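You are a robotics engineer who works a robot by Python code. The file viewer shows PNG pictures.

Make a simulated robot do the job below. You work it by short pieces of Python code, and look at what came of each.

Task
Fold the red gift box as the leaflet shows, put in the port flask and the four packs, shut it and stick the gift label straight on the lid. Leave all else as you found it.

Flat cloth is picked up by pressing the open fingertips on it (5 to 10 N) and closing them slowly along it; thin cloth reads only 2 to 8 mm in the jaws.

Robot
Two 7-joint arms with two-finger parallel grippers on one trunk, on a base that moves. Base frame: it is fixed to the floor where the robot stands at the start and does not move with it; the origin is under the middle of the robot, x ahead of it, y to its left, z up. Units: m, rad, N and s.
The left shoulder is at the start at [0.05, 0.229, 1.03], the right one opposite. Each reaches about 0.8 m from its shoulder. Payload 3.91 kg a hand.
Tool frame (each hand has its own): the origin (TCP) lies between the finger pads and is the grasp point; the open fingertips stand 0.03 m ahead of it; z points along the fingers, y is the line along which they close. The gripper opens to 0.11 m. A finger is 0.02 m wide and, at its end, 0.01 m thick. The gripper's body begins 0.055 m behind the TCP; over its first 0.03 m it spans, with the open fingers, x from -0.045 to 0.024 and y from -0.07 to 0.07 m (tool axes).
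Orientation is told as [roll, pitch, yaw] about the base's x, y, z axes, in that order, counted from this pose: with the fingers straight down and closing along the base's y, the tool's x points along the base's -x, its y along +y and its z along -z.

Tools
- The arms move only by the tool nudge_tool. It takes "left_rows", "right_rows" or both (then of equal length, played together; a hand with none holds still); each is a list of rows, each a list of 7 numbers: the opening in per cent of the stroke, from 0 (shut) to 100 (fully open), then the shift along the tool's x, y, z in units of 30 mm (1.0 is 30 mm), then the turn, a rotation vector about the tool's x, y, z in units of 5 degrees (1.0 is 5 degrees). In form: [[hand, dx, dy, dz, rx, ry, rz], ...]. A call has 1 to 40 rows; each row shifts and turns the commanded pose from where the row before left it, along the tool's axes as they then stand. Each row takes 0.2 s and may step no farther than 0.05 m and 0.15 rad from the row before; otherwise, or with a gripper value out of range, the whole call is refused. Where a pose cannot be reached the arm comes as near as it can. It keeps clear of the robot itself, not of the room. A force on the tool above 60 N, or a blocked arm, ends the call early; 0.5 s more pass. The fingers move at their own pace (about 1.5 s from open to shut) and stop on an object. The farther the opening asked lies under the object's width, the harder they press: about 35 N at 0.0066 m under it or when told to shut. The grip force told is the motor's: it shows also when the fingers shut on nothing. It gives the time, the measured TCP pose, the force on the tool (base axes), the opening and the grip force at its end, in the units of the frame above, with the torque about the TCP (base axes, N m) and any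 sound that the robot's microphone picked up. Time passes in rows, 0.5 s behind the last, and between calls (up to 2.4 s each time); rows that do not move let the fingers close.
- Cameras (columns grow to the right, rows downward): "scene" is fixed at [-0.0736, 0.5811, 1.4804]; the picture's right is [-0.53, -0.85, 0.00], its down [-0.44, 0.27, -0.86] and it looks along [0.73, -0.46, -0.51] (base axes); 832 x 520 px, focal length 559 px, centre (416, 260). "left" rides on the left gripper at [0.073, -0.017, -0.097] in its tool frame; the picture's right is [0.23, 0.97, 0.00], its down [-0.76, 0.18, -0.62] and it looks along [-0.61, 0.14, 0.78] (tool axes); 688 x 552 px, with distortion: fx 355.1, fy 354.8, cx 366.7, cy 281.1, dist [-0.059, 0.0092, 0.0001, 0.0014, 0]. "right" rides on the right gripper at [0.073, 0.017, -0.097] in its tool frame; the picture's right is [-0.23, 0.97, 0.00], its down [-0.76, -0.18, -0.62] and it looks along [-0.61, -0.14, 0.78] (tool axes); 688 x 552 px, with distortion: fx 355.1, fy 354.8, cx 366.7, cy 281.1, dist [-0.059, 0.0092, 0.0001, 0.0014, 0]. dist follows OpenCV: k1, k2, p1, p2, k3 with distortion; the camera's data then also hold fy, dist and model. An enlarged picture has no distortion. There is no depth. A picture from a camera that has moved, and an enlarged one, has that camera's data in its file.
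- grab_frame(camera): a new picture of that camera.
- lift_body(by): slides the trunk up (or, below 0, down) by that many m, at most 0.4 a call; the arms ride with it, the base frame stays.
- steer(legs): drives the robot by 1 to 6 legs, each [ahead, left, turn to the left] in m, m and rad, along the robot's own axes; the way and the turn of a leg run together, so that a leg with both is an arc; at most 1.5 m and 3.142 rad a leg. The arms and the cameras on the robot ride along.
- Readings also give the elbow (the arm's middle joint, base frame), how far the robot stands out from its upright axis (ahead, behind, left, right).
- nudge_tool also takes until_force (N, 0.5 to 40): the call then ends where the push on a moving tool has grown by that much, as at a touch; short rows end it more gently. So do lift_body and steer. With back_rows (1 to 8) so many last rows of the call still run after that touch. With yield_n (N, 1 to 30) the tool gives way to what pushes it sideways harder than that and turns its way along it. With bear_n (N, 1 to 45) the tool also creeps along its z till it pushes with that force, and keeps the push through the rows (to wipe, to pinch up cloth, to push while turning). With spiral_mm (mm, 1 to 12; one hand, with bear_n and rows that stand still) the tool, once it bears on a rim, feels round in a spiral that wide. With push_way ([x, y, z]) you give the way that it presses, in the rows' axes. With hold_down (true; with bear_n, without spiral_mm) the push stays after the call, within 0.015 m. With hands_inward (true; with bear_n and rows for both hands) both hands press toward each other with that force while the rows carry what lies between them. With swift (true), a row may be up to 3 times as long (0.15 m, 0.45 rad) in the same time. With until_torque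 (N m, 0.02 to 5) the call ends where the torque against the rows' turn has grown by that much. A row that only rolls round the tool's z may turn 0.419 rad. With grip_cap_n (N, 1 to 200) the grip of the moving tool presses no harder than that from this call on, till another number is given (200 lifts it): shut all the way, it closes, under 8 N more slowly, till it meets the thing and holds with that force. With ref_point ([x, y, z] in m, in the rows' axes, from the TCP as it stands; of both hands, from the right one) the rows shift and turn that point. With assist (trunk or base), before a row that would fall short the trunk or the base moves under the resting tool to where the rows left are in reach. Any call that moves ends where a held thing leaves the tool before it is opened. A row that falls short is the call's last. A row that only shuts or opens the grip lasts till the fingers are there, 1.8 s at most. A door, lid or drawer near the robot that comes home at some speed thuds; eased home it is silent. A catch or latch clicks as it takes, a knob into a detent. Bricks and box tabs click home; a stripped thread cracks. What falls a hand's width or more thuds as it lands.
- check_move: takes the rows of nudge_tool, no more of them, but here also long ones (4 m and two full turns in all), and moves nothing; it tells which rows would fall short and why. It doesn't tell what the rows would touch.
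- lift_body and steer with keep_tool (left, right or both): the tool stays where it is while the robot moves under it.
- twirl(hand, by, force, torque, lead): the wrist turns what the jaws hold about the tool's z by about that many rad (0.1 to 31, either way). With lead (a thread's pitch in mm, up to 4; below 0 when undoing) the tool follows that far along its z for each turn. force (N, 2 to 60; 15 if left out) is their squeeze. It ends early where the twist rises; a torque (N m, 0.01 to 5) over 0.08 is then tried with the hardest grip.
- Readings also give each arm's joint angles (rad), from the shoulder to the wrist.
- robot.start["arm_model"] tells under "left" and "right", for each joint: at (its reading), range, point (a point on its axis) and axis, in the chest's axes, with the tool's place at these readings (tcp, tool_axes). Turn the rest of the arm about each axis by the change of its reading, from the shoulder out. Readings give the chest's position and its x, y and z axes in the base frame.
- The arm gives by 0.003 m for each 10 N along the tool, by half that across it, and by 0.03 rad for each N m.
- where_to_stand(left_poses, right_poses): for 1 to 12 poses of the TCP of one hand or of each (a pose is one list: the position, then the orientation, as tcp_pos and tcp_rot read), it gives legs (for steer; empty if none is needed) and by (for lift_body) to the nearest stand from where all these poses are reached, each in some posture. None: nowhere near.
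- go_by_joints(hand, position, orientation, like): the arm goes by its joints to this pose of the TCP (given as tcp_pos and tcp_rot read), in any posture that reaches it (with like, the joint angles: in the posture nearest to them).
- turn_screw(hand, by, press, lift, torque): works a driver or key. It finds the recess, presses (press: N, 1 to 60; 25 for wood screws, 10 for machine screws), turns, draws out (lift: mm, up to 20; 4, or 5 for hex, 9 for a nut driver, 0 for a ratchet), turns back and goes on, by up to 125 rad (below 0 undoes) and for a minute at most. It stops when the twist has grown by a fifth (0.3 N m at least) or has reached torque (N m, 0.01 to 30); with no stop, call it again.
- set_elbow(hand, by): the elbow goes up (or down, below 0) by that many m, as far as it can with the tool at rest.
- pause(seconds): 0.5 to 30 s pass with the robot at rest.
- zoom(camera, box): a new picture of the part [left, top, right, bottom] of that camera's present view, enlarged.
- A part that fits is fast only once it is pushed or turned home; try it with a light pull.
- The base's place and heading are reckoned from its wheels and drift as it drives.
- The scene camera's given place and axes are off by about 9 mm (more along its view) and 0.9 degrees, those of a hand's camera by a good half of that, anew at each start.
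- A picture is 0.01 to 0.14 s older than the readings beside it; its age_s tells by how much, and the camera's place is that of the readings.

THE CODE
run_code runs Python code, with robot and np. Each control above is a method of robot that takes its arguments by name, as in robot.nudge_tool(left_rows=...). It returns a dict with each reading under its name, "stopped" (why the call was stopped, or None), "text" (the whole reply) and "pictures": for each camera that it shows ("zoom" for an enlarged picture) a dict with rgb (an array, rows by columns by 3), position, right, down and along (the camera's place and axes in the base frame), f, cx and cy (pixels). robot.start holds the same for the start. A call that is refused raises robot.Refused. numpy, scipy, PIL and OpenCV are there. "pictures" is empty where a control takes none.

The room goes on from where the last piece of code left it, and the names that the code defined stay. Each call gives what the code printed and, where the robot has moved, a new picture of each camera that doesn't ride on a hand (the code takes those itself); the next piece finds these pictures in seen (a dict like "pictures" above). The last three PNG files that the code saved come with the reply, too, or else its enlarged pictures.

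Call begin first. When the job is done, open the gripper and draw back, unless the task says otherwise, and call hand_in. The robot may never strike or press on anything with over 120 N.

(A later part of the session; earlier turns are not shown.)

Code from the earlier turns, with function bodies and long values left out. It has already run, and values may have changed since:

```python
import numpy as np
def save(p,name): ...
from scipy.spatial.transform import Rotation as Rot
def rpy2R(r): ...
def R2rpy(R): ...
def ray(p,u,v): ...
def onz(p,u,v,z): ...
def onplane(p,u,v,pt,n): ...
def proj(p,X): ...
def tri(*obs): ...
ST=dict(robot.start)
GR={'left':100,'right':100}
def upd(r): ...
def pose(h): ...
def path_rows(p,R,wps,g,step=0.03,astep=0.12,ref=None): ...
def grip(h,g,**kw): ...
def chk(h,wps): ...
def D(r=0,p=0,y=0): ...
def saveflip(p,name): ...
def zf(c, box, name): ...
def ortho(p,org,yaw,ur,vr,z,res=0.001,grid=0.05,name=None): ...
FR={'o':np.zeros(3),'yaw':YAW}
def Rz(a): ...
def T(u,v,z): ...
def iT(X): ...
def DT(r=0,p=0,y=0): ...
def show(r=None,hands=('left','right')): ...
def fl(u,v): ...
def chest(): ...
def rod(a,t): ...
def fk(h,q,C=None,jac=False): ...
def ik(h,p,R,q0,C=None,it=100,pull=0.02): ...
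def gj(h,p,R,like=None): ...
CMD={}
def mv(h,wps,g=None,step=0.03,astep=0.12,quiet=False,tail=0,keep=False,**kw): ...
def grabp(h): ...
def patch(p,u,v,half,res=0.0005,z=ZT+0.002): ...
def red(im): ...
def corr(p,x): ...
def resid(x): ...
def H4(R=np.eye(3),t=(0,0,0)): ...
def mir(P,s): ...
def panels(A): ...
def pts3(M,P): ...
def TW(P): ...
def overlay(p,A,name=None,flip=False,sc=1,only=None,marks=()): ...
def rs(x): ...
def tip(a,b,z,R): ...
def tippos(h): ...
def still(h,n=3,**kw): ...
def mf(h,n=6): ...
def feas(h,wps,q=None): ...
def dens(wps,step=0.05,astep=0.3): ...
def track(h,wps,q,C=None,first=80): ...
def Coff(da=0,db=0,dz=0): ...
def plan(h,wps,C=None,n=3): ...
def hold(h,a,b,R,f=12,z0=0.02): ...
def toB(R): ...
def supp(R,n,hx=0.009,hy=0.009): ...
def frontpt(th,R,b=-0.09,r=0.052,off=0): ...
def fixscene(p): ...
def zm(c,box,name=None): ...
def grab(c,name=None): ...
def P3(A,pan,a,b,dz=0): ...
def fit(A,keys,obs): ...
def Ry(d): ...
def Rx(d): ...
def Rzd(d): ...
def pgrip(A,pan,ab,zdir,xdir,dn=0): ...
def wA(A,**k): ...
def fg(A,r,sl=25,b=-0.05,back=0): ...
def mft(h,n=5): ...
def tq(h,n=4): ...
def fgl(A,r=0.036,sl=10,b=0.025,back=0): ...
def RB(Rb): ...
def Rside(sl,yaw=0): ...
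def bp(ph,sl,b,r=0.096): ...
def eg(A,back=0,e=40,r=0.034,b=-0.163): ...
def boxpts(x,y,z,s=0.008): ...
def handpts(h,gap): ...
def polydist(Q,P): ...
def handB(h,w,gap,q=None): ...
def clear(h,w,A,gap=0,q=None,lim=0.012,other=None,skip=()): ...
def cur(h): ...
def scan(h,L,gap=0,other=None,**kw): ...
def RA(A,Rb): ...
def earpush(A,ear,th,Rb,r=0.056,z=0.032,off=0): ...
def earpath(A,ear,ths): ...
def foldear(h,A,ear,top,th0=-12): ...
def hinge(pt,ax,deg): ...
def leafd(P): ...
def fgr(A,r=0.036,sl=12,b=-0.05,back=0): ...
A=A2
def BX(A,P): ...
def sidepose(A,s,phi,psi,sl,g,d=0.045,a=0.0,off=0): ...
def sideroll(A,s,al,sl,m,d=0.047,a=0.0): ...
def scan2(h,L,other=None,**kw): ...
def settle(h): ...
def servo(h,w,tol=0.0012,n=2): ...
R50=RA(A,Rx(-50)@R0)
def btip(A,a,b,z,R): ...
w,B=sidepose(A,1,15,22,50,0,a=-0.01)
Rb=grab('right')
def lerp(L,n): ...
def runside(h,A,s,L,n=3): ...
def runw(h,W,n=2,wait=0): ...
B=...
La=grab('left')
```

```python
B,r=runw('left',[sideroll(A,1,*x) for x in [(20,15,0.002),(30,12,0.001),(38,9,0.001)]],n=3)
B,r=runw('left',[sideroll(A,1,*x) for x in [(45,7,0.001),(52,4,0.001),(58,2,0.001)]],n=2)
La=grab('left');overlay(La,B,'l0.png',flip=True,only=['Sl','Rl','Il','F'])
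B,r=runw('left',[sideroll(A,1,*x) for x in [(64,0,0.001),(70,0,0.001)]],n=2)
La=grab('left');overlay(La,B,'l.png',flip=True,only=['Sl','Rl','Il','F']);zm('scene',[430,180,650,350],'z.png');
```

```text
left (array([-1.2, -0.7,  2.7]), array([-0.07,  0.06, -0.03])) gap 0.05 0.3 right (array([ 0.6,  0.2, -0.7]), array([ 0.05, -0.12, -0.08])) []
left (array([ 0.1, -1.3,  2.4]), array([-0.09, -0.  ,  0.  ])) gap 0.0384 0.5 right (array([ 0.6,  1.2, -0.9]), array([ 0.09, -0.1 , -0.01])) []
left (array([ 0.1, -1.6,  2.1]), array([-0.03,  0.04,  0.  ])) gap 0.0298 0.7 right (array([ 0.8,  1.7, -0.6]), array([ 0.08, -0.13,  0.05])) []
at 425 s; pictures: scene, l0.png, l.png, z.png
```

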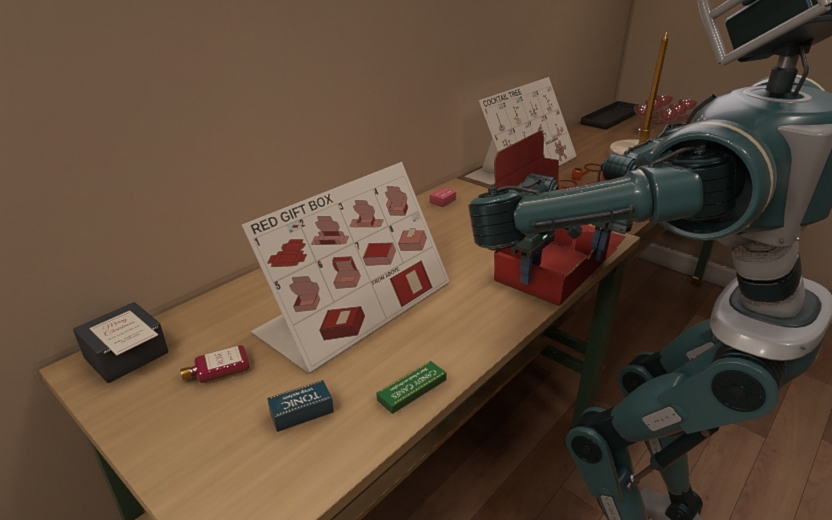

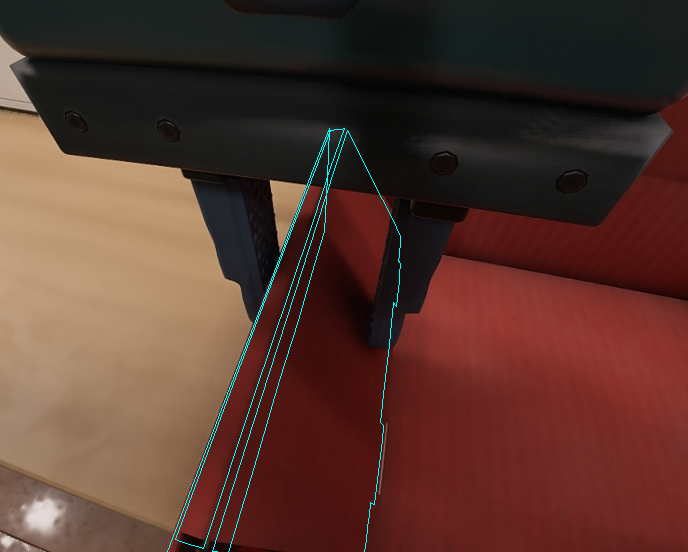

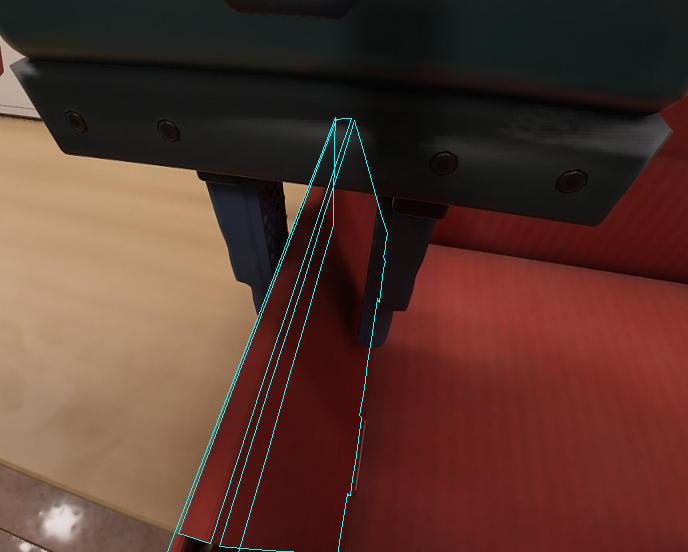

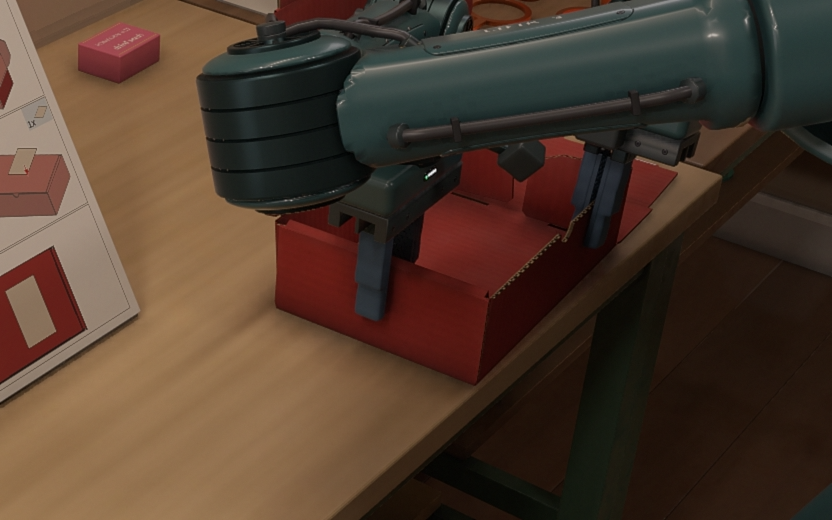

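```python
A1=wA(A,b=A['b']-0.0008)
for al in (75,80,85,90):
    B,r=runw('left',[sideroll(A1,1,al,0,0.0)],n=1,wait=2)
    print([x for x in r['text'].split('\n') if not x.startswith(('left','right','chest','stands','robot','trunk'))])
La=grab('left');overlay(La,B,'l.png',flip=True,only=['Sl','Rl','Il','F']);zm('scene',[430,180,650,350],'z.png');
```

```text
left (array([ 0.2, -0.6,  1.8]), array([-0.03, -0.  ,  0.02])) gap 0.0256 0.7 right (array([-0.1,  0.3, -0.8]), array([ 0.1 , -0.07,  0.06])) []
['time_s: 425.2']
left (array([-0. , -0.8,  1. ]), array([-0.02,  0.03, -0.01])) gap 0.021 1.2 right (array([0.4, 2.1, 0.1]), array([ 0.17, -0.06,  0.03])) []
['time_s: 427.9']
left (array([ 0.6, -1.7,  0.1]), array([-0.05, -0.04,  0.  ])) gap 0.0176 1.4 right (array([-0.5,  1.8,  0. ]), array([ 0.12, -0.06,  0.1 ])) []
['time_s: 431.5']
left (array([ 0.1, -1.6, -0.6]), array([-0.03,  0.01,  0.02])) gap 0.0129 1.1 right (array([-0.4,  1.2,  0.2]), array([ 0.11, -0.09,  0.13])) []
['time_s: 434.1']
at 436 s; pictures: scene, l.png, z.png
```

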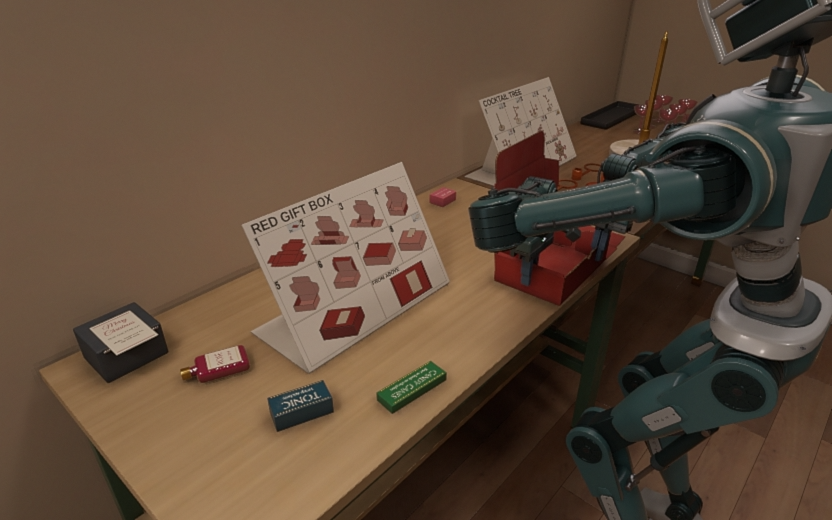

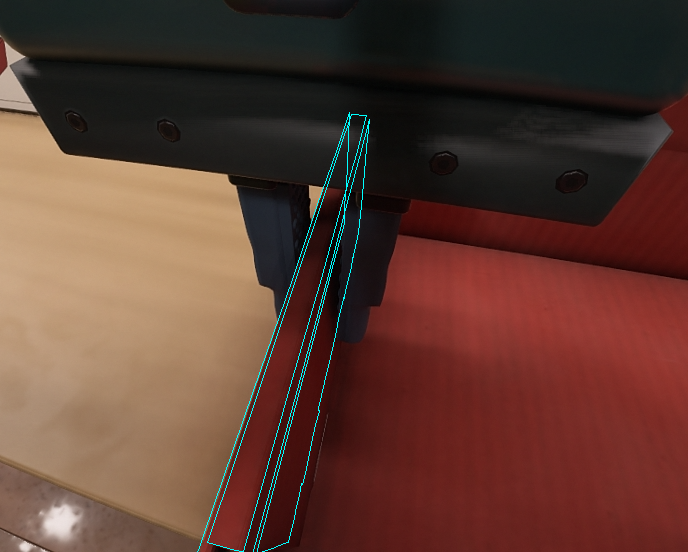

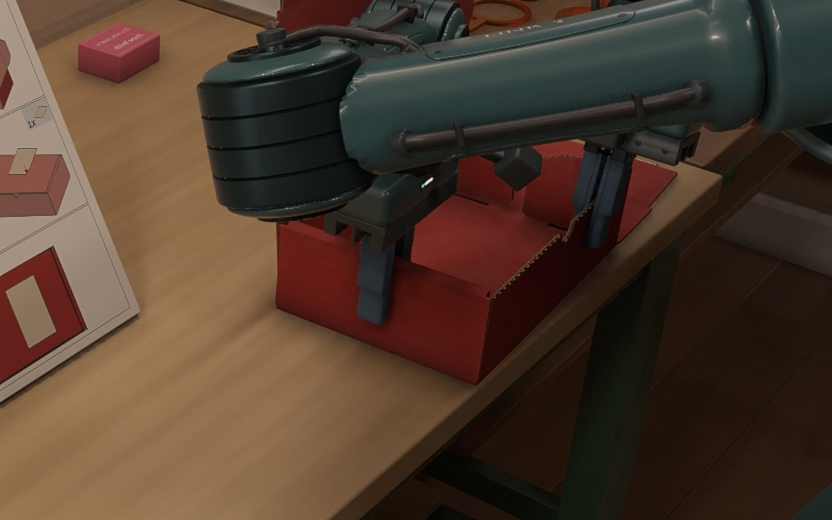

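```python
KNOWN=set(robot.start.keys())|{'bad','left_mean force','right_mean force'}
def upd(r):
    for k,v in r.items():
        if k not in('pictures',): ST[k]=v
    for x in r['text'].split('\n'):
        if any(t in x.lower() for t in('sound','click','thud','heard','crack')): print('  SOUND',r.get('time_s'),x)
    return r
print([k for k in ST if k not in KNOWN],[ST[k] for k in ST if 'sound' in k or 'heard' in k])
for g in (0.0095,0.006):
    r=grip('left',g/0.0011); r=still('left',2); print(r['left_finger_gap'],r['left_finger_force'],mft('left'))
La=grab('left');overlay(La,B,'l.png',flip=True,only=['Sl','Rl','Il','F']);
```

```text
["left joints allow a turn about the tool's z of", "right joints allow a turn about the tool's z of", 'right hand out of reach, approached as far as the arm can', 'stopped in row 12 (left hand)', 'left_still pressing with', 'left hand out of reach, approached as far as the arm can'] []
t 436.7 stopped: None
  left p [-0.0255  0.1251  0.058 ] rpy [ 0.1 -0.1  3. ] F [ 0.7  1.1 -0.8] T [0.05 0.01 0.04] gap 0.0092 gf 4.2
0.0092 4.2 (array([0.6, 0.8, 0. ]), array([0.08, 0.02, 0.  ]))
t 438.8 stopped: None
  left p [-0.0253  0.1254  0.058 ] rpy [-0.1 -0.1  2.9] F [0.3 0.2 1.1] T [0.01 0.01 0.03] gap 0.0087 gf 22.6
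0.0086 22.7 (array([0.2, 0.6, 0.3]), array([ 0.01,  0.02, -0.04]))
at 440 s; pictures: scene, l.png
```

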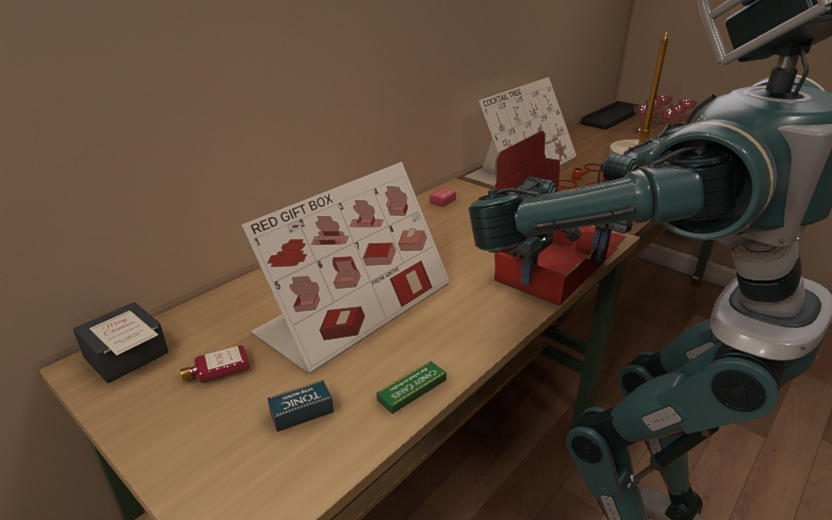

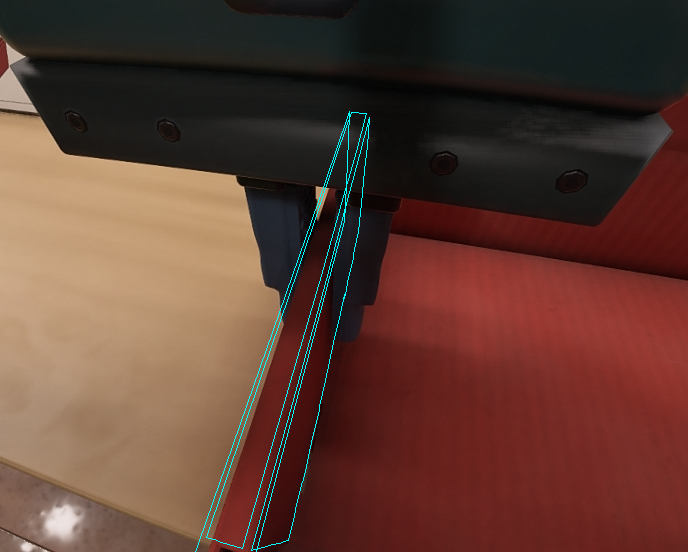

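```python
for g in (0.013,0.02,0.03):
    r=grip('left',g/0.0011)
La=grab('left');overlay(La,B,'l.png',flip=True,only=['Sl','Rl','Il','F','slotl1','slotl-1']);zm('scene',[470,200,610,320],'z.png');print(mft('left'))
```

```text
t 440.9 stopped: None
  left p [-0.0267  0.1245  0.0586] rpy [-0.1 -0.1  3. ] F [ 0.5 -1.2  0.5] T [-0.05 -0.04  0.  ] gap 0.0129 gf 0.0
t 441.5 stopped: None
  left p [-0.0263  0.1249  0.0586] rpy [-0.1 -0.1  2.9] F [-1.2 -0.9  0.7] T [-0.01  0.02 -0.02] gap 0.0199 gf 0.7
t 442.1 stopped: None
  left p [-0.0262  0.1248  0.0588] rpy [-0.2 -0.1  3. ] F [ 0.1 -1.8  0. ] T [-0.03 -0.01  0.01] gap 0.0299 gf 0.6
(array([ 0. , -0.9,  0.5]), array([0.  , 0.01, 0.02]))
at 443 s; pictures: scene, l.png, z.png
```

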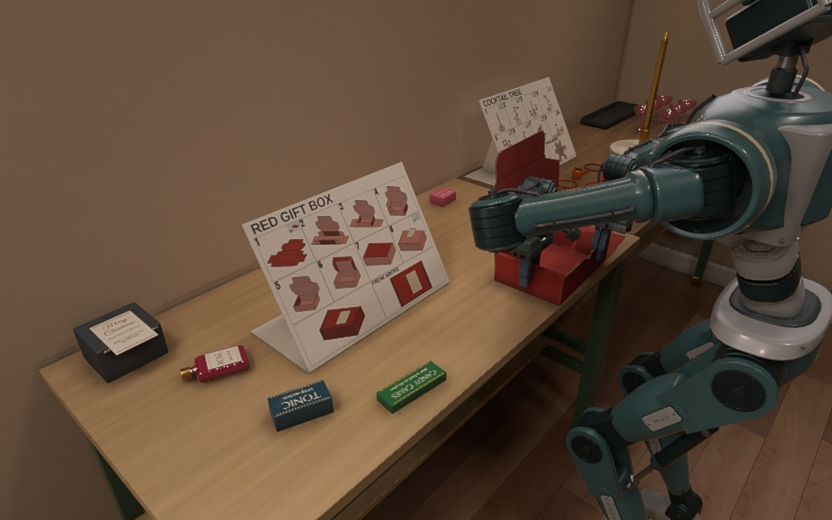

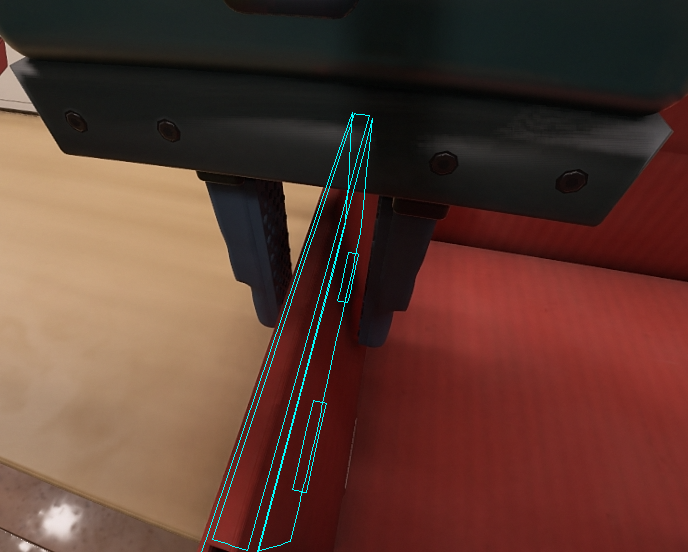

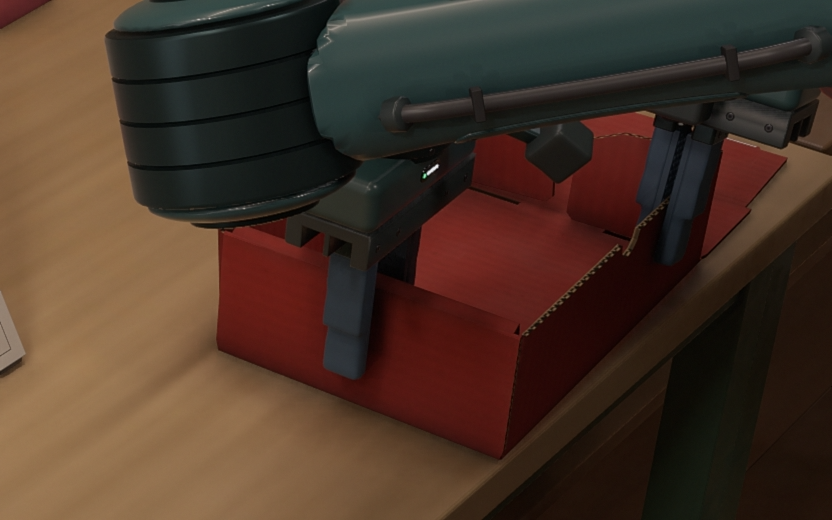

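```python
za=zf('left',[190,380,410,552],'z0.png')
r=grip('left',0.008/0.0011);r=still('left',3);print(r['left_finger_gap'],r['left_finger_force'])
zb=zf('left',[190,380,410,552],'z1.png')
zm('scene',[535,250,590,305],'z2.png');
```

```text
t 443.9 stopped: None
  left p [-0.0269  0.1249  0.0572] rpy [0.2 0.3 3.1] F [ 0.4 -0.   0.8] T [-0.03  0.02 -0.01] gap 0.0093 gf 3.1
0.0093 3.0
at 445 s; pictures: scene, z0.png, z1.png, z2.png
```

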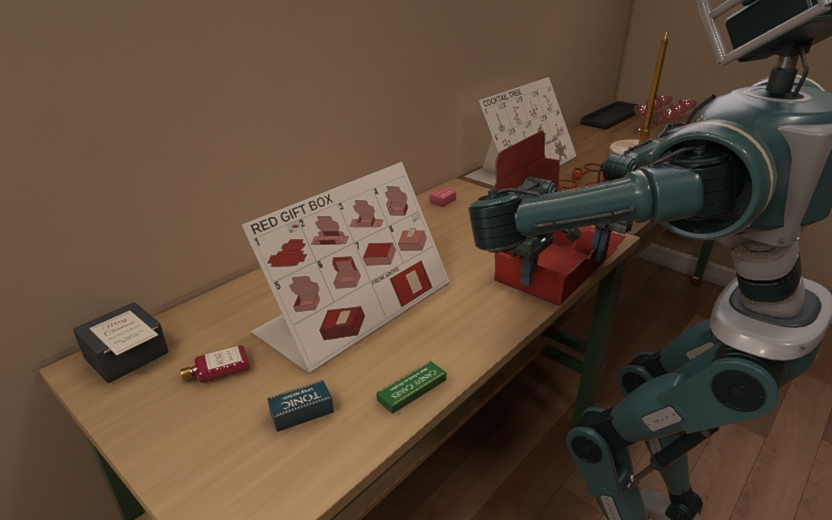

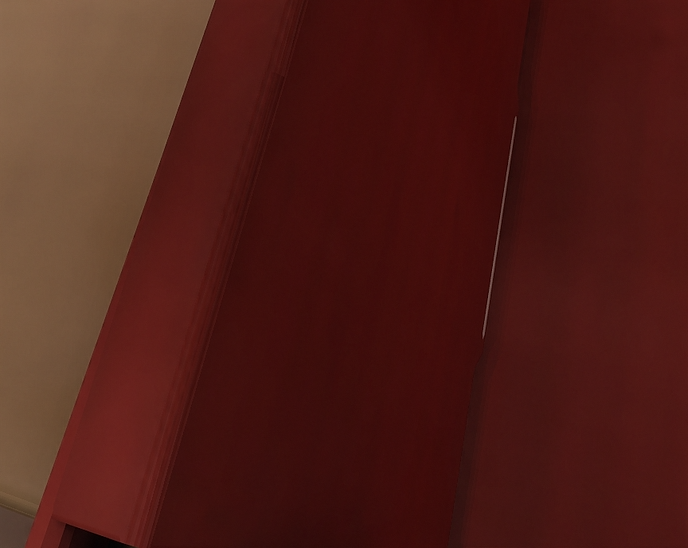

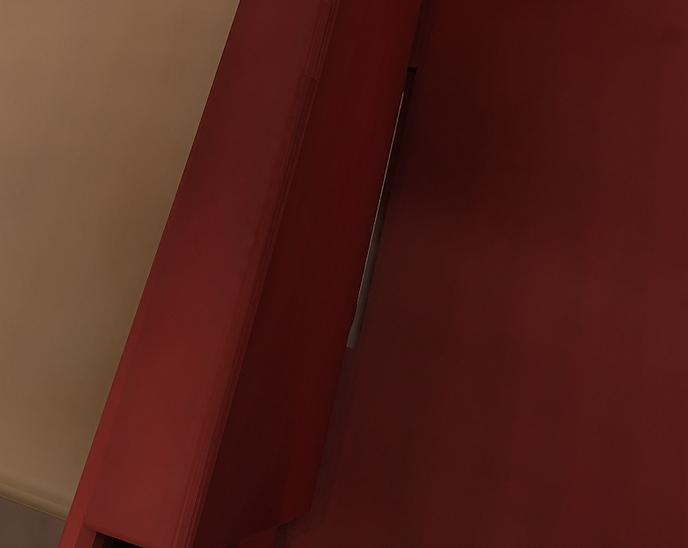

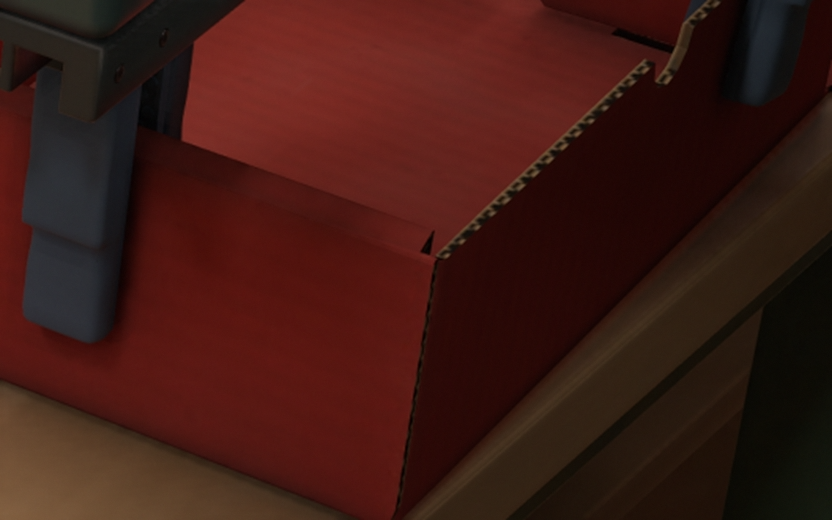

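```python
A.update(Sl=90,Rl=90,Il=90)
bw=0.1242
def palm(A,s,z,pit=-35,a=0.015,bw=bw): return btip(A,a,s*bw,z,RA(A,D(0,pit,0)))
scan('left',[(palm(A,1,z,p),A) for z,p in((0.03,0),(0.035,-20),(0.035,-35),(0.022,-35))],gap=0.013,other=cur('right'),lim=0.01)
grip('left',0.0125/0.0011)
print(tippos('left'),BX(A,(0,bw,0.027)))
mv('left',[palm(A,1,0.033,-10,0.005),palm(A,1,0.036,-35)],step=0.005,astep=0.05,keep=True)
grip('left',0.0088/0.0011)
r=mv('left',[palm(A,1,0.012)],step=0.002,keep=True,until_force=9)
print(tippos('left'),mft('left'),mft('right'))
zb=zf('left',[190,330,470,552],'z1.png')
zm('scene',[490,210,600,310],'z2.png');
```

```text
e0.000 m0.55 [-0.01   0.126  0.03 ] ['finger-EBl:-1', 'finger-EFl:9', 'finger-Sl:-1', 'finger-Rl:0', 'finger-Il:1']
  e0.000 m0.31 [-0.01   0.126  0.035] ['finger-EBl:-1', 'finger-EFl:1', 'finger-Sl:-1', 'finger-Rl:0', 'finger-Il:1']
  e0.000 m0.21 [-0.01   0.126  0.035] ['finger-EBl:-1', 'finger-EFl:0', 'finger-Sl:-1', 'finger-Rl:0', 'finger-Il:1']
  e0.000 m0.24 [-0.01   0.126  0.022] ['finger-EBl:-1', 'finger-EFl:0', 'finger-Sl:-1', 'finger-Rl:0', 'finger-Il:1', 'body-EFl:5', 'body-Sl:2', 'body-Rl:0', 'body-Il:3']
t 445.5 stopped: None
  left p [-0.0265  0.1244  0.0579] rpy [0.1 0.3 3.1] F [-0.9  1.  -0.2] T [-0.04 -0.03  0.01] gap 0.0106 gf 1.3
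[-0.0267  0.1244  0.0279] [-0.0245  0.125   0.027 ]
t 448.4 stopped: None
  left p [-0.0284  0.1244  0.0607] rpy [ -0.  -34.6   2.9] F [-0.7 -1.  -0.6] T [-0.    0.03 -0.04] gap 0.0134 gf 0.4
t 448.9 stopped: None
  left p [-0.0277  0.1248  0.0603] rpy [  0.1 -34.6   2.9] F [ 0.   1.5 -0.2] T [ 0.01 -0.01 -0.04] gap 0.009 gf 3.6
t 451.6 stopped: stopped in row 11 (left hand): the force on the tool changed by as much as was asked; the commanded pose now lies on the row's line, as far along as the tool got
  left p [-0.0269  0.1251  0.0464] rpy [ -0.  -34.6   2.9] F [0.9 0.3 0.1] T [-0.04  0.19  0.01] gap 0.0091 gf 3.4
  ## stopped in row 11 (left hand): the force on the tool changed by as much as was asked; the commanded pose now lies on the row's line, as far along as the tool got
[-0.0098  0.126   0.0217] (array([0.2, 0.1, 0.1]), array([ 0.01,  0.19, -0.01])) (array([ 0. , -0.3, -0.8]), array([ 0.03, -0.09, -0.01]))
at 454 s; pictures: scene, z1.png, z2.png
```

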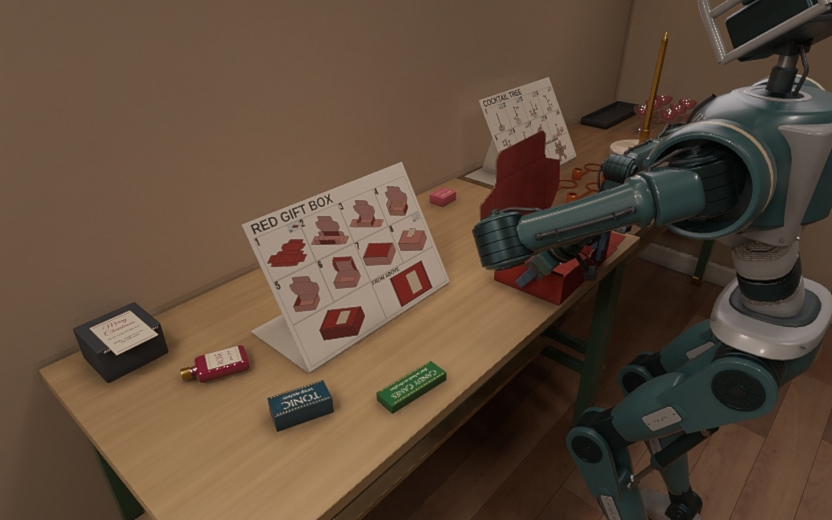

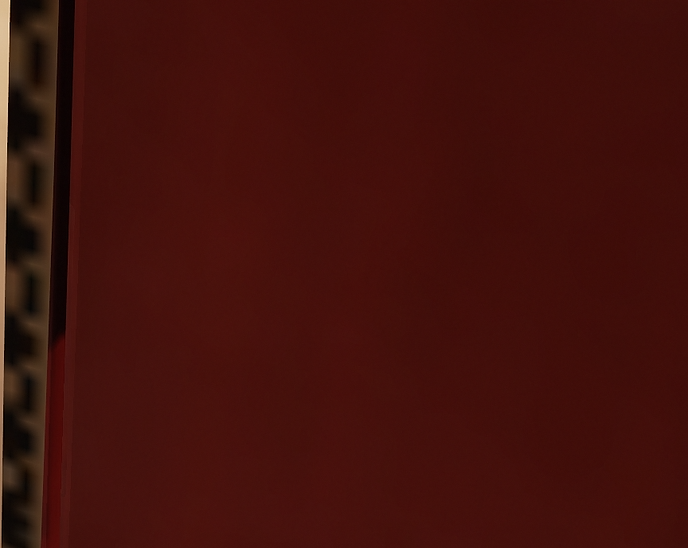

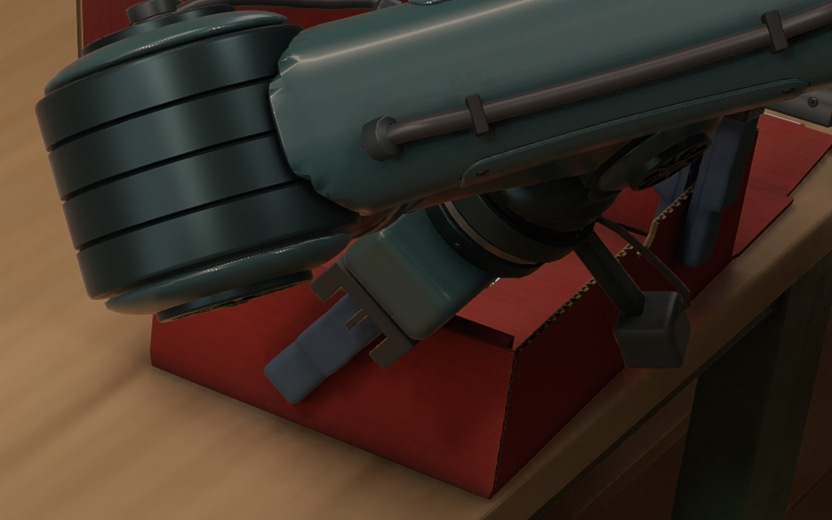

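```python
def dmove(h,d,n=1,wait=2,g=None):
    p,R=pose(h); v=R.T@(Rz(FR['yaw'])@np.array(d,float))/0.03/n
    if g is not None: GR[h]=g
    r=upd(robot.nudge_tool(**{h+'_rows':[[GR[h],*map(float,v),0,0,0]]*n+[[GR[h],0,0,0,0,0,0]]*wait}))
    if CMD.get(h) is not None: CMD[h]=(CMD[h][0]+Rz(FR['yaw'])@np.array(d,float),CMD[h][1])
    return r
def Fb(r,h): return np.round(Rz(FR['yaw']).T@np.array(r.get(h+'_mean force',r[h+'_force'])),1)
tot=0
for i in range(10):
    r=dmove('left',(0,0,-0.0012),wait=3);tot+=0.0012
    F=Fb(r,'left');print(i,tippos('left'),F,r['left_finger_gap'],r['left_finger_force'],Fb(r,'right'))
    if F[2]>22 or 'click' in r['text']: break
zm('scene',[490,210,600,310],'z2.png');
```

```text
0 [-0.0098  0.1261  0.0216] [0.3 0.7 2.5] 0.0091 3.7 [-0.2 -0.2 -0.7]
1 [-0.0098  0.1261  0.0216] [0.1 1.4 5.3] 0.0091 3.6 [-0.  -0.5 -0.7]
2 [-0.0097  0.126   0.0217] [ 1.3 -0.2  7.2] 0.0091 3.6 [ 0.3  0.  -0.7]
3 [-0.0097  0.126   0.0216] [0.9 0.2 9.4] 0.0091 3.8 [ 0.1  0.3 -0.9]
4 [-0.0098  0.1258  0.0219] [ 0.8  0.7 11.3] 0.0091 3.9 [ 0.5  0.1 -1.1]
5 [-0.0098  0.1258  0.0214] [ 1.1  0.9 13.1] 0.0093 3.7 [ 0.4 -0.3 -0.9]
6 [-0.0095  0.1259  0.0195] [ 1.4  1.5 15.7] 0.0091 3.8 [ 0.1 -0.2 -1.2]
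7 [-0.0101  0.1259  0.0191] [ 0.3  3.2 18.3] 0.0092 4.7 [ 0.4 -0.  -1. ]
8 [-0.0101  0.1259  0.0187] [ 0.5  3.8 19.3] 0.0096 4.6 [ 0.3 -0.3 -1. ]
9 [-0.0107  0.1247  0.0174] [ 0.7  4.  21. ] 0.0097 5.2 [-0.  -0.1 -1.2]
at 463 s; pictures: scene, z2.png
```

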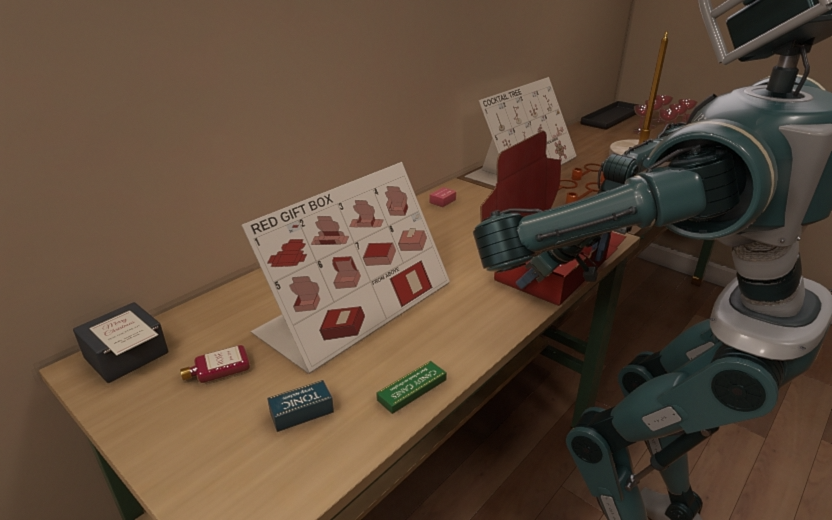

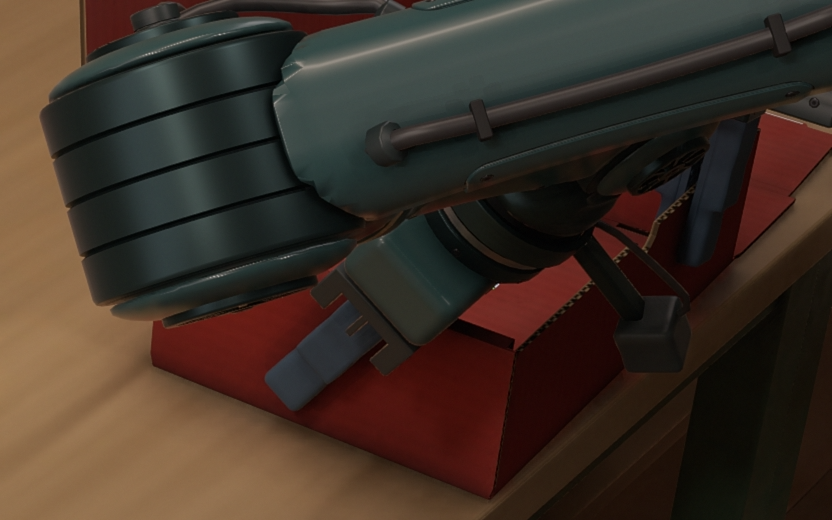

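```python
for i in range(6):
    r=dmove('left',(0,0,-0.0012),wait=3);tot+=0.0012
    F=Fb(r,'left');p,R=pose('left');pe=iT(p+R@np.array([0.024,0,-0.055]))
    print(i,tippos('left'),pe,F,r['left_finger_gap'],r['left_finger_force'],Fb(r,'right'))
    if F[2]>31 or 'click' in r['text']: break
zm('scene',[530,250,590,305],'z2.png');
```

```text
0 [-0.011   0.1253  0.0176] [-0.0786  0.1218  0.0744] [-0.7  3.9 23.9] 0.0097 5.2 [ 0.2  0.2 -1.1]
1 [-0.0111  0.1253  0.0172] [-0.0785  0.1219  0.0742] [-0.7  4.4 27.4] 0.0097 5.2 [ 0.2  0.  -1.2]
2 [-0.0111  0.1252  0.0171] [-0.0785  0.1218  0.0741] [-1.   4.4 27.8] 0.0097 5.8 [-0.1  0.1 -1.2]
3 [-0.0105  0.1249  0.0163] [-0.0777  0.1213  0.0735] [-0.6  5.  30.2] 0.0095 5.0 [ 0.4 -0.1 -1.6]
4 [-0.0106  0.1249  0.016 ] [-0.0778  0.1214  0.0732] [-0.3  5.7 32.1] 0.0095 5.6 [ 0.  0. -2.]
at 467 s; pictures: scene, z2.png
```

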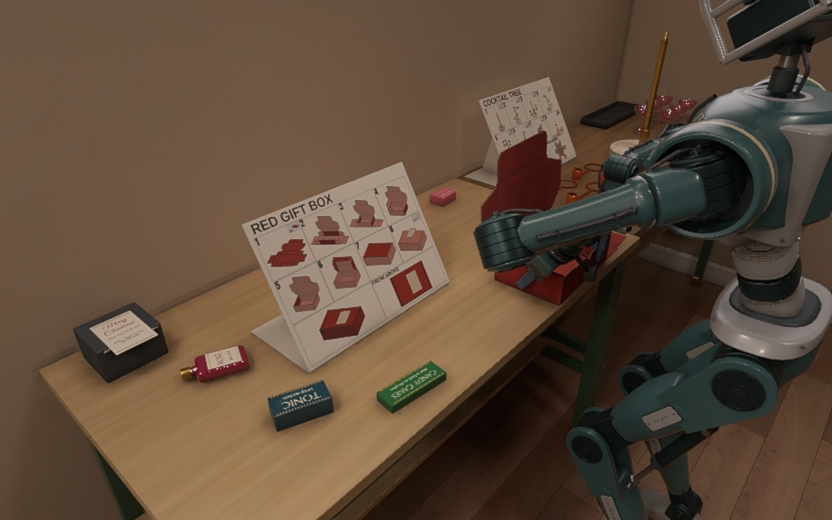

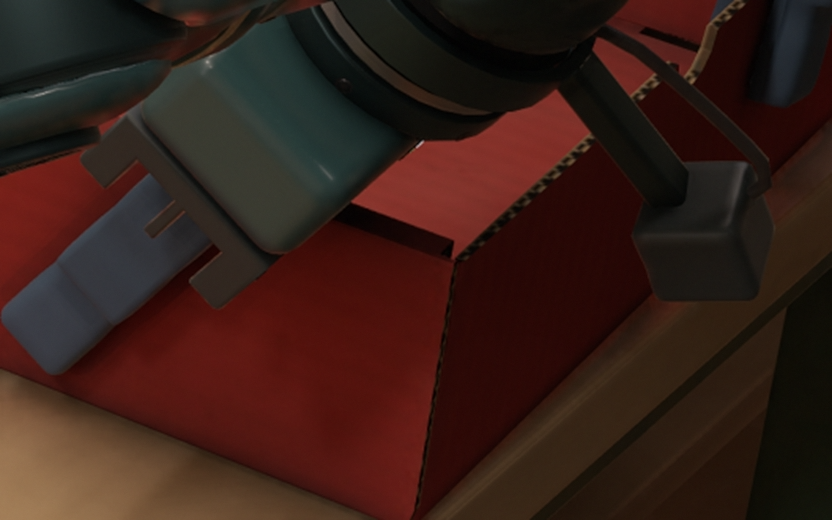

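```python
r=dmove('left',(0,0,tot+0.004),n=8);CMD['left']=None;show(r,('left',))
zm('scene',[530,250,590,305],'z2.png')
grip('left',0.0125/0.0011)
mv('left',[palm(A,1,0.036,-35),palm(A,1,0.033,-10,0.005),palm(A,1,0.03,0,0.0)],step=0.005,astep=0.05)
for g in (0.02,0.03):
    r=grip('left',g/0.0011)
La=grab('left','l.png');za=zf('left',[190,380,410,552],'z0.png')
```

```text
t 469.2 stopped: None
  left p [-0.0284  0.1263  0.0494] rpy [  0.2 -34.8   2.9] F [ 1.3  1.1 -3.5] T [0.06 0.12 0.03] gap 0.0094 gf 5.3
t 470.0 stopped: None
  left p [-0.029   0.1259  0.05  ] rpy [  0.2 -34.8   2.9] F [ 0.7  0.2 -0.5] T [ 0.01  0.01 -0.01] gap 0.0122 gf 0.1
t 473.6 stopped: None
  left p [-0.025   0.1233  0.0608] rpy [ 0.1 -0.2  2.9] F [0.1 1.7 0.4] T [ 0.03 -0.01 -0.01] gap 0.0129 gf 1.6
t 474.1 stopped: None
  left p [-0.0251  0.123   0.0609] rpy [ 0.1 -0.1  2.9] F [ 0.4 -0.5 -0.2] T [-0.01  0.05 -0.02] gap 0.0195 gf 0.0
t 474.7 stopped: None
  left p [-0.0251  0.123   0.0609] rpy [ 0.1 -0.1  2.9] F [0.1 0.1 1. ] T [-0.02  0.02  0.01] gap 0.0298 gf 0.1
at 475 s; pictures: scene, z2.png, l.png, z0.png
```

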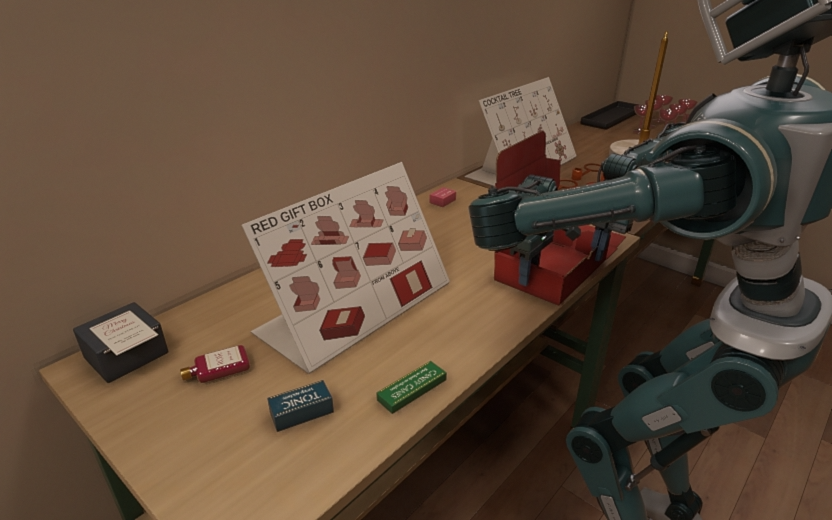

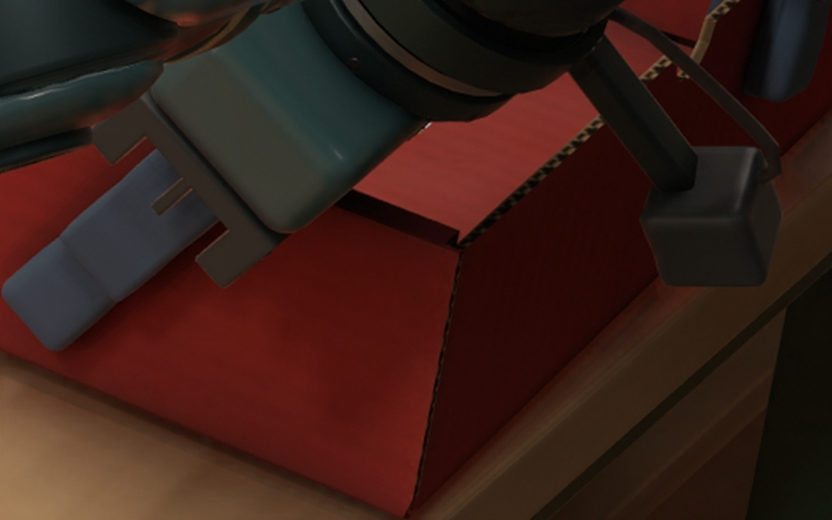

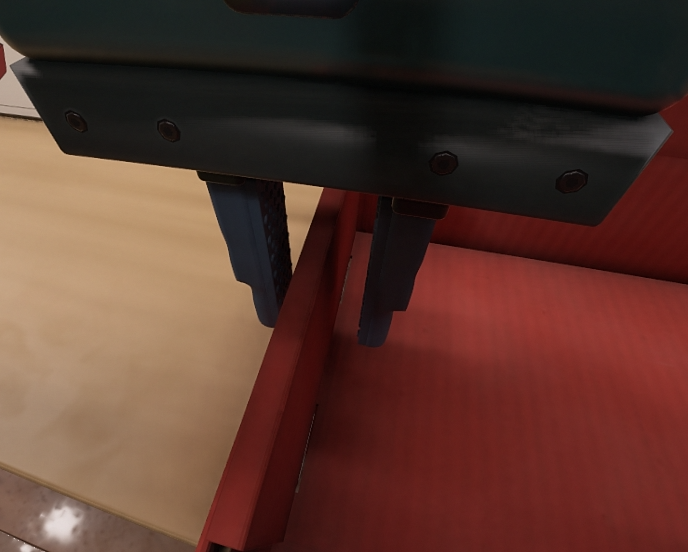

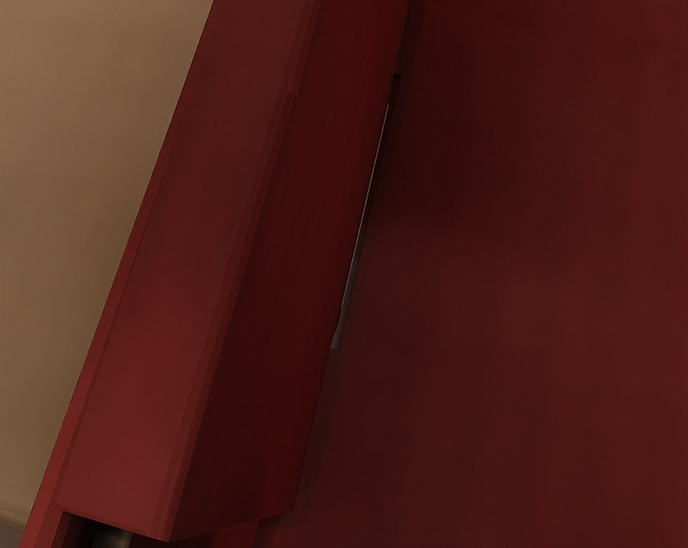

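```python
print([k for k in ST if k not in KNOWN])
mv('left',[palm(A,1,0.10,0,0.0)],step=0.015,quiet=True)
mv('left',[btip(A,0.0,0.12,0.105,RA(A,D(0,0,0)))],g=100,tail=5,quiet=True)
La=grab('left');overlay(La,A,'l0.png',flip=True,sc=1.5,only=['Sl','Rl','Il','F','B'])
za=zf('left',[200,230,440,552],'z0.png')
zm('scene',[480,225,590,310],'z2.png');
```

```text
["left joints allow a turn about the tool's z of", "right joints allow a turn about the tool's z of", 'right hand out of reach, approached as far as the arm can', 'stopped in row 12 (left hand)', 'left_still pressing with', 'left hand out of reach, approached as far as the arm can', 'stopped in row 11 (left hand)']
at 478 s; pictures: scene, l0.png, z0.png, z2.png
```

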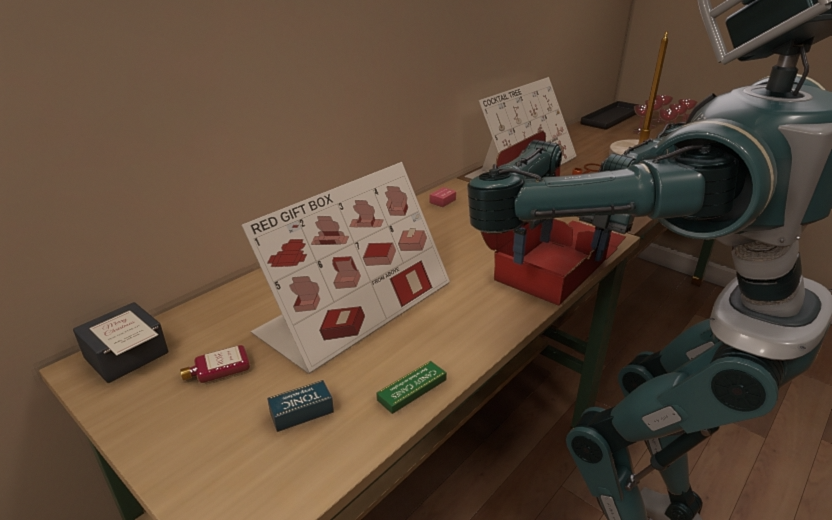

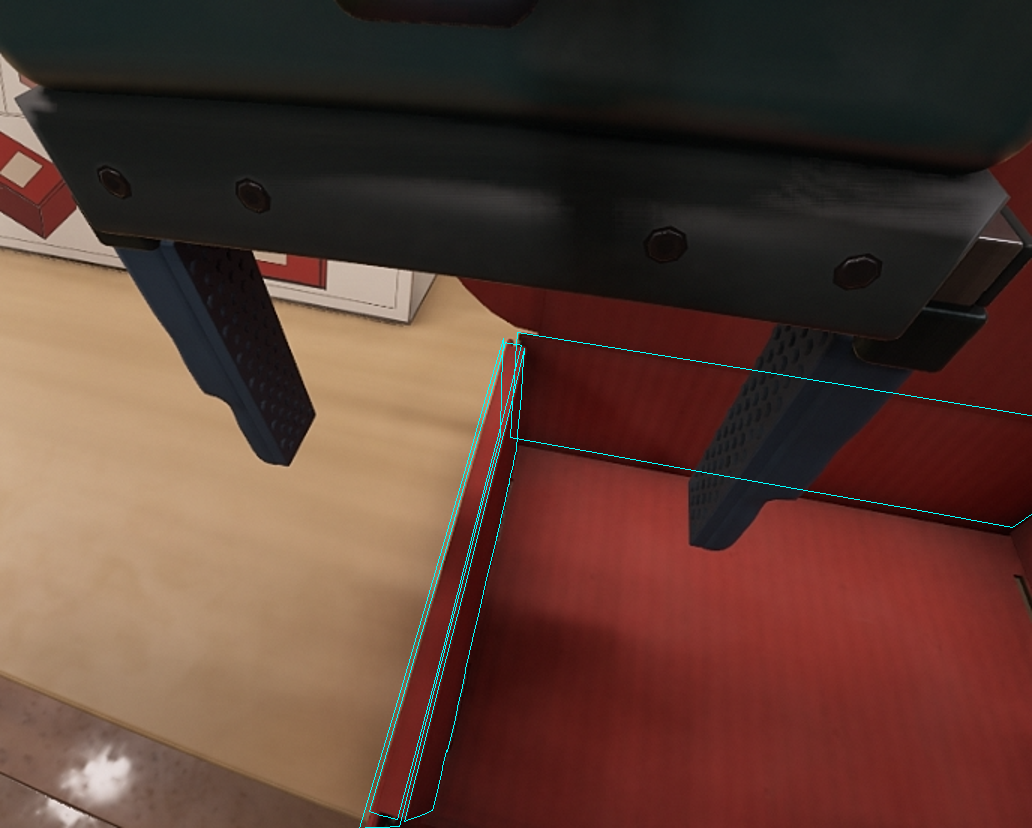

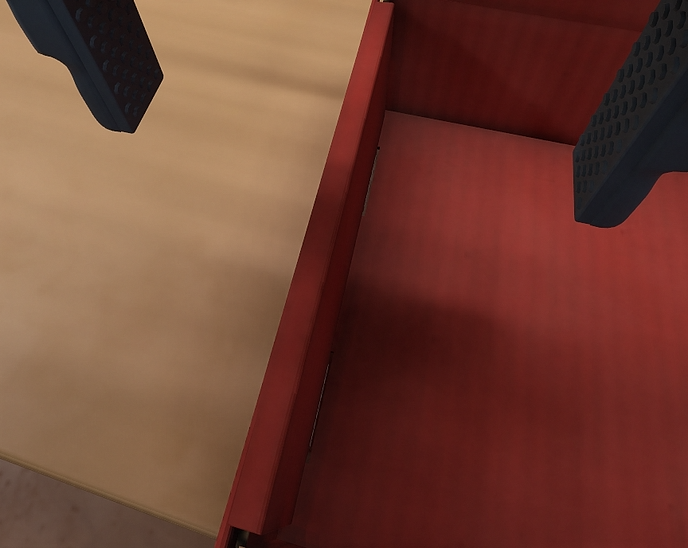

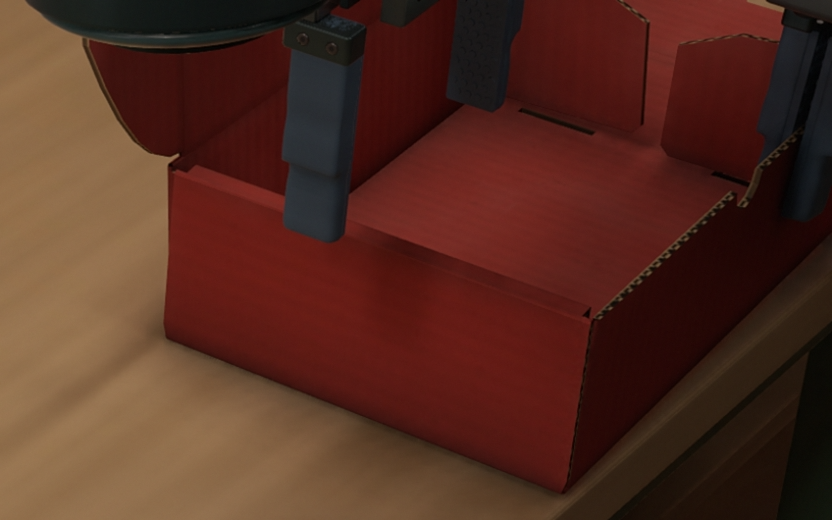

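```python
Rv=RA(A,Rx(20)@D(0,0,90))
w=btip(A,-0.002,0.13,0.095,Rv)
scan('left',[(x,A) for x in dens([pose('left'),w])],gap=0.11,other=cur('right'));chk('left',[w]);
```

```text
e0.000 m0.42 [-0.024  0.121  0.105] []
  e0.000 m0.41 [-0.023  0.122  0.103] []
  e0.000 m0.41 [-0.023  0.124  0.101] []
  e0.000 m0.42 [-0.023  0.126  0.1  ] []
  e0.000 m0.40 [-0.024  0.128  0.098] []
  e0.000 m0.13 [-0.025  0.129  0.097] []
  e0.034 m0.01 [-0.027  0.131  0.095] []
every row is in reach
at 478 s; pictures: scene
```

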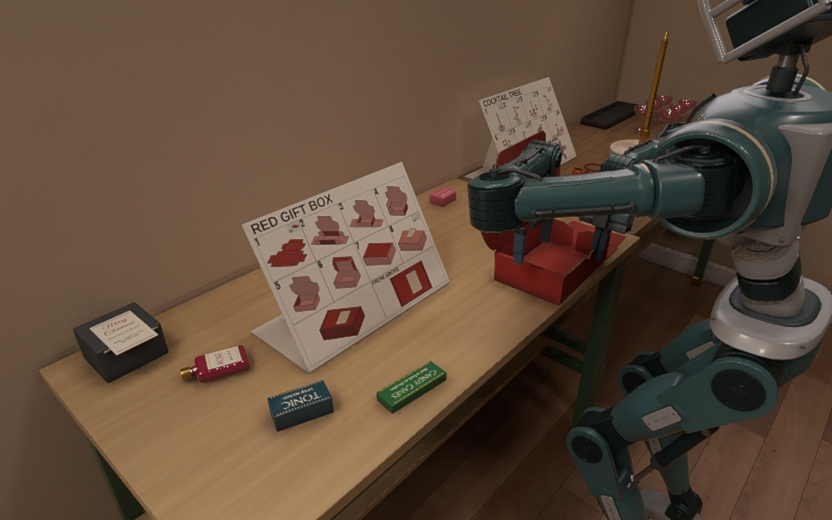

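```python
mv('left',[btip(A,0.0,0.27,0.13,RA(A,D(0,0,-20)))],quiet=True)
grip('right',25)
mv('right',[fgr(A,back=0.07)],step=0.015,quiet=True)
w=btip(A,-0.025,0.03,0.10,RA(A,D(0,0,90)))
mv('right',[w],g=100,quiet=True,tail=5)
Rb=grab('right');overlay(Rb,A,'r.png',flip=True,only=['Sl','Rl','Il','F','B','slotl1','slotl-1'])
def zat(c,P,hw,hh,name):
    p=grab(c);q=proj(p,T(*P))[0];H,W=p['rgb'].shape[:2]
    x=int(np.clip(q[0],hw,W-hw));y=int(np.clip(q[1],hh,H-hh))
    z=zm(c,[x-hw,y-hh,x+hw,y+hh]);(save if c=='scene' else saveflip)(z,name);return z
zat('right',BX(A,(0,0.12,0.02)),110,80,'z0.png');
```

```text
t 479.9 stopped: None
  right p [-0.1004 -0.0596  0.0695] rpy [ -0.6 -11.6  93.2] F [0.8 0.6 0. ] T [-0.   -0.01 -0.04] gap 0.0277 gf 0.1
at 483 s; pictures: scene, r.png, z0.png
```

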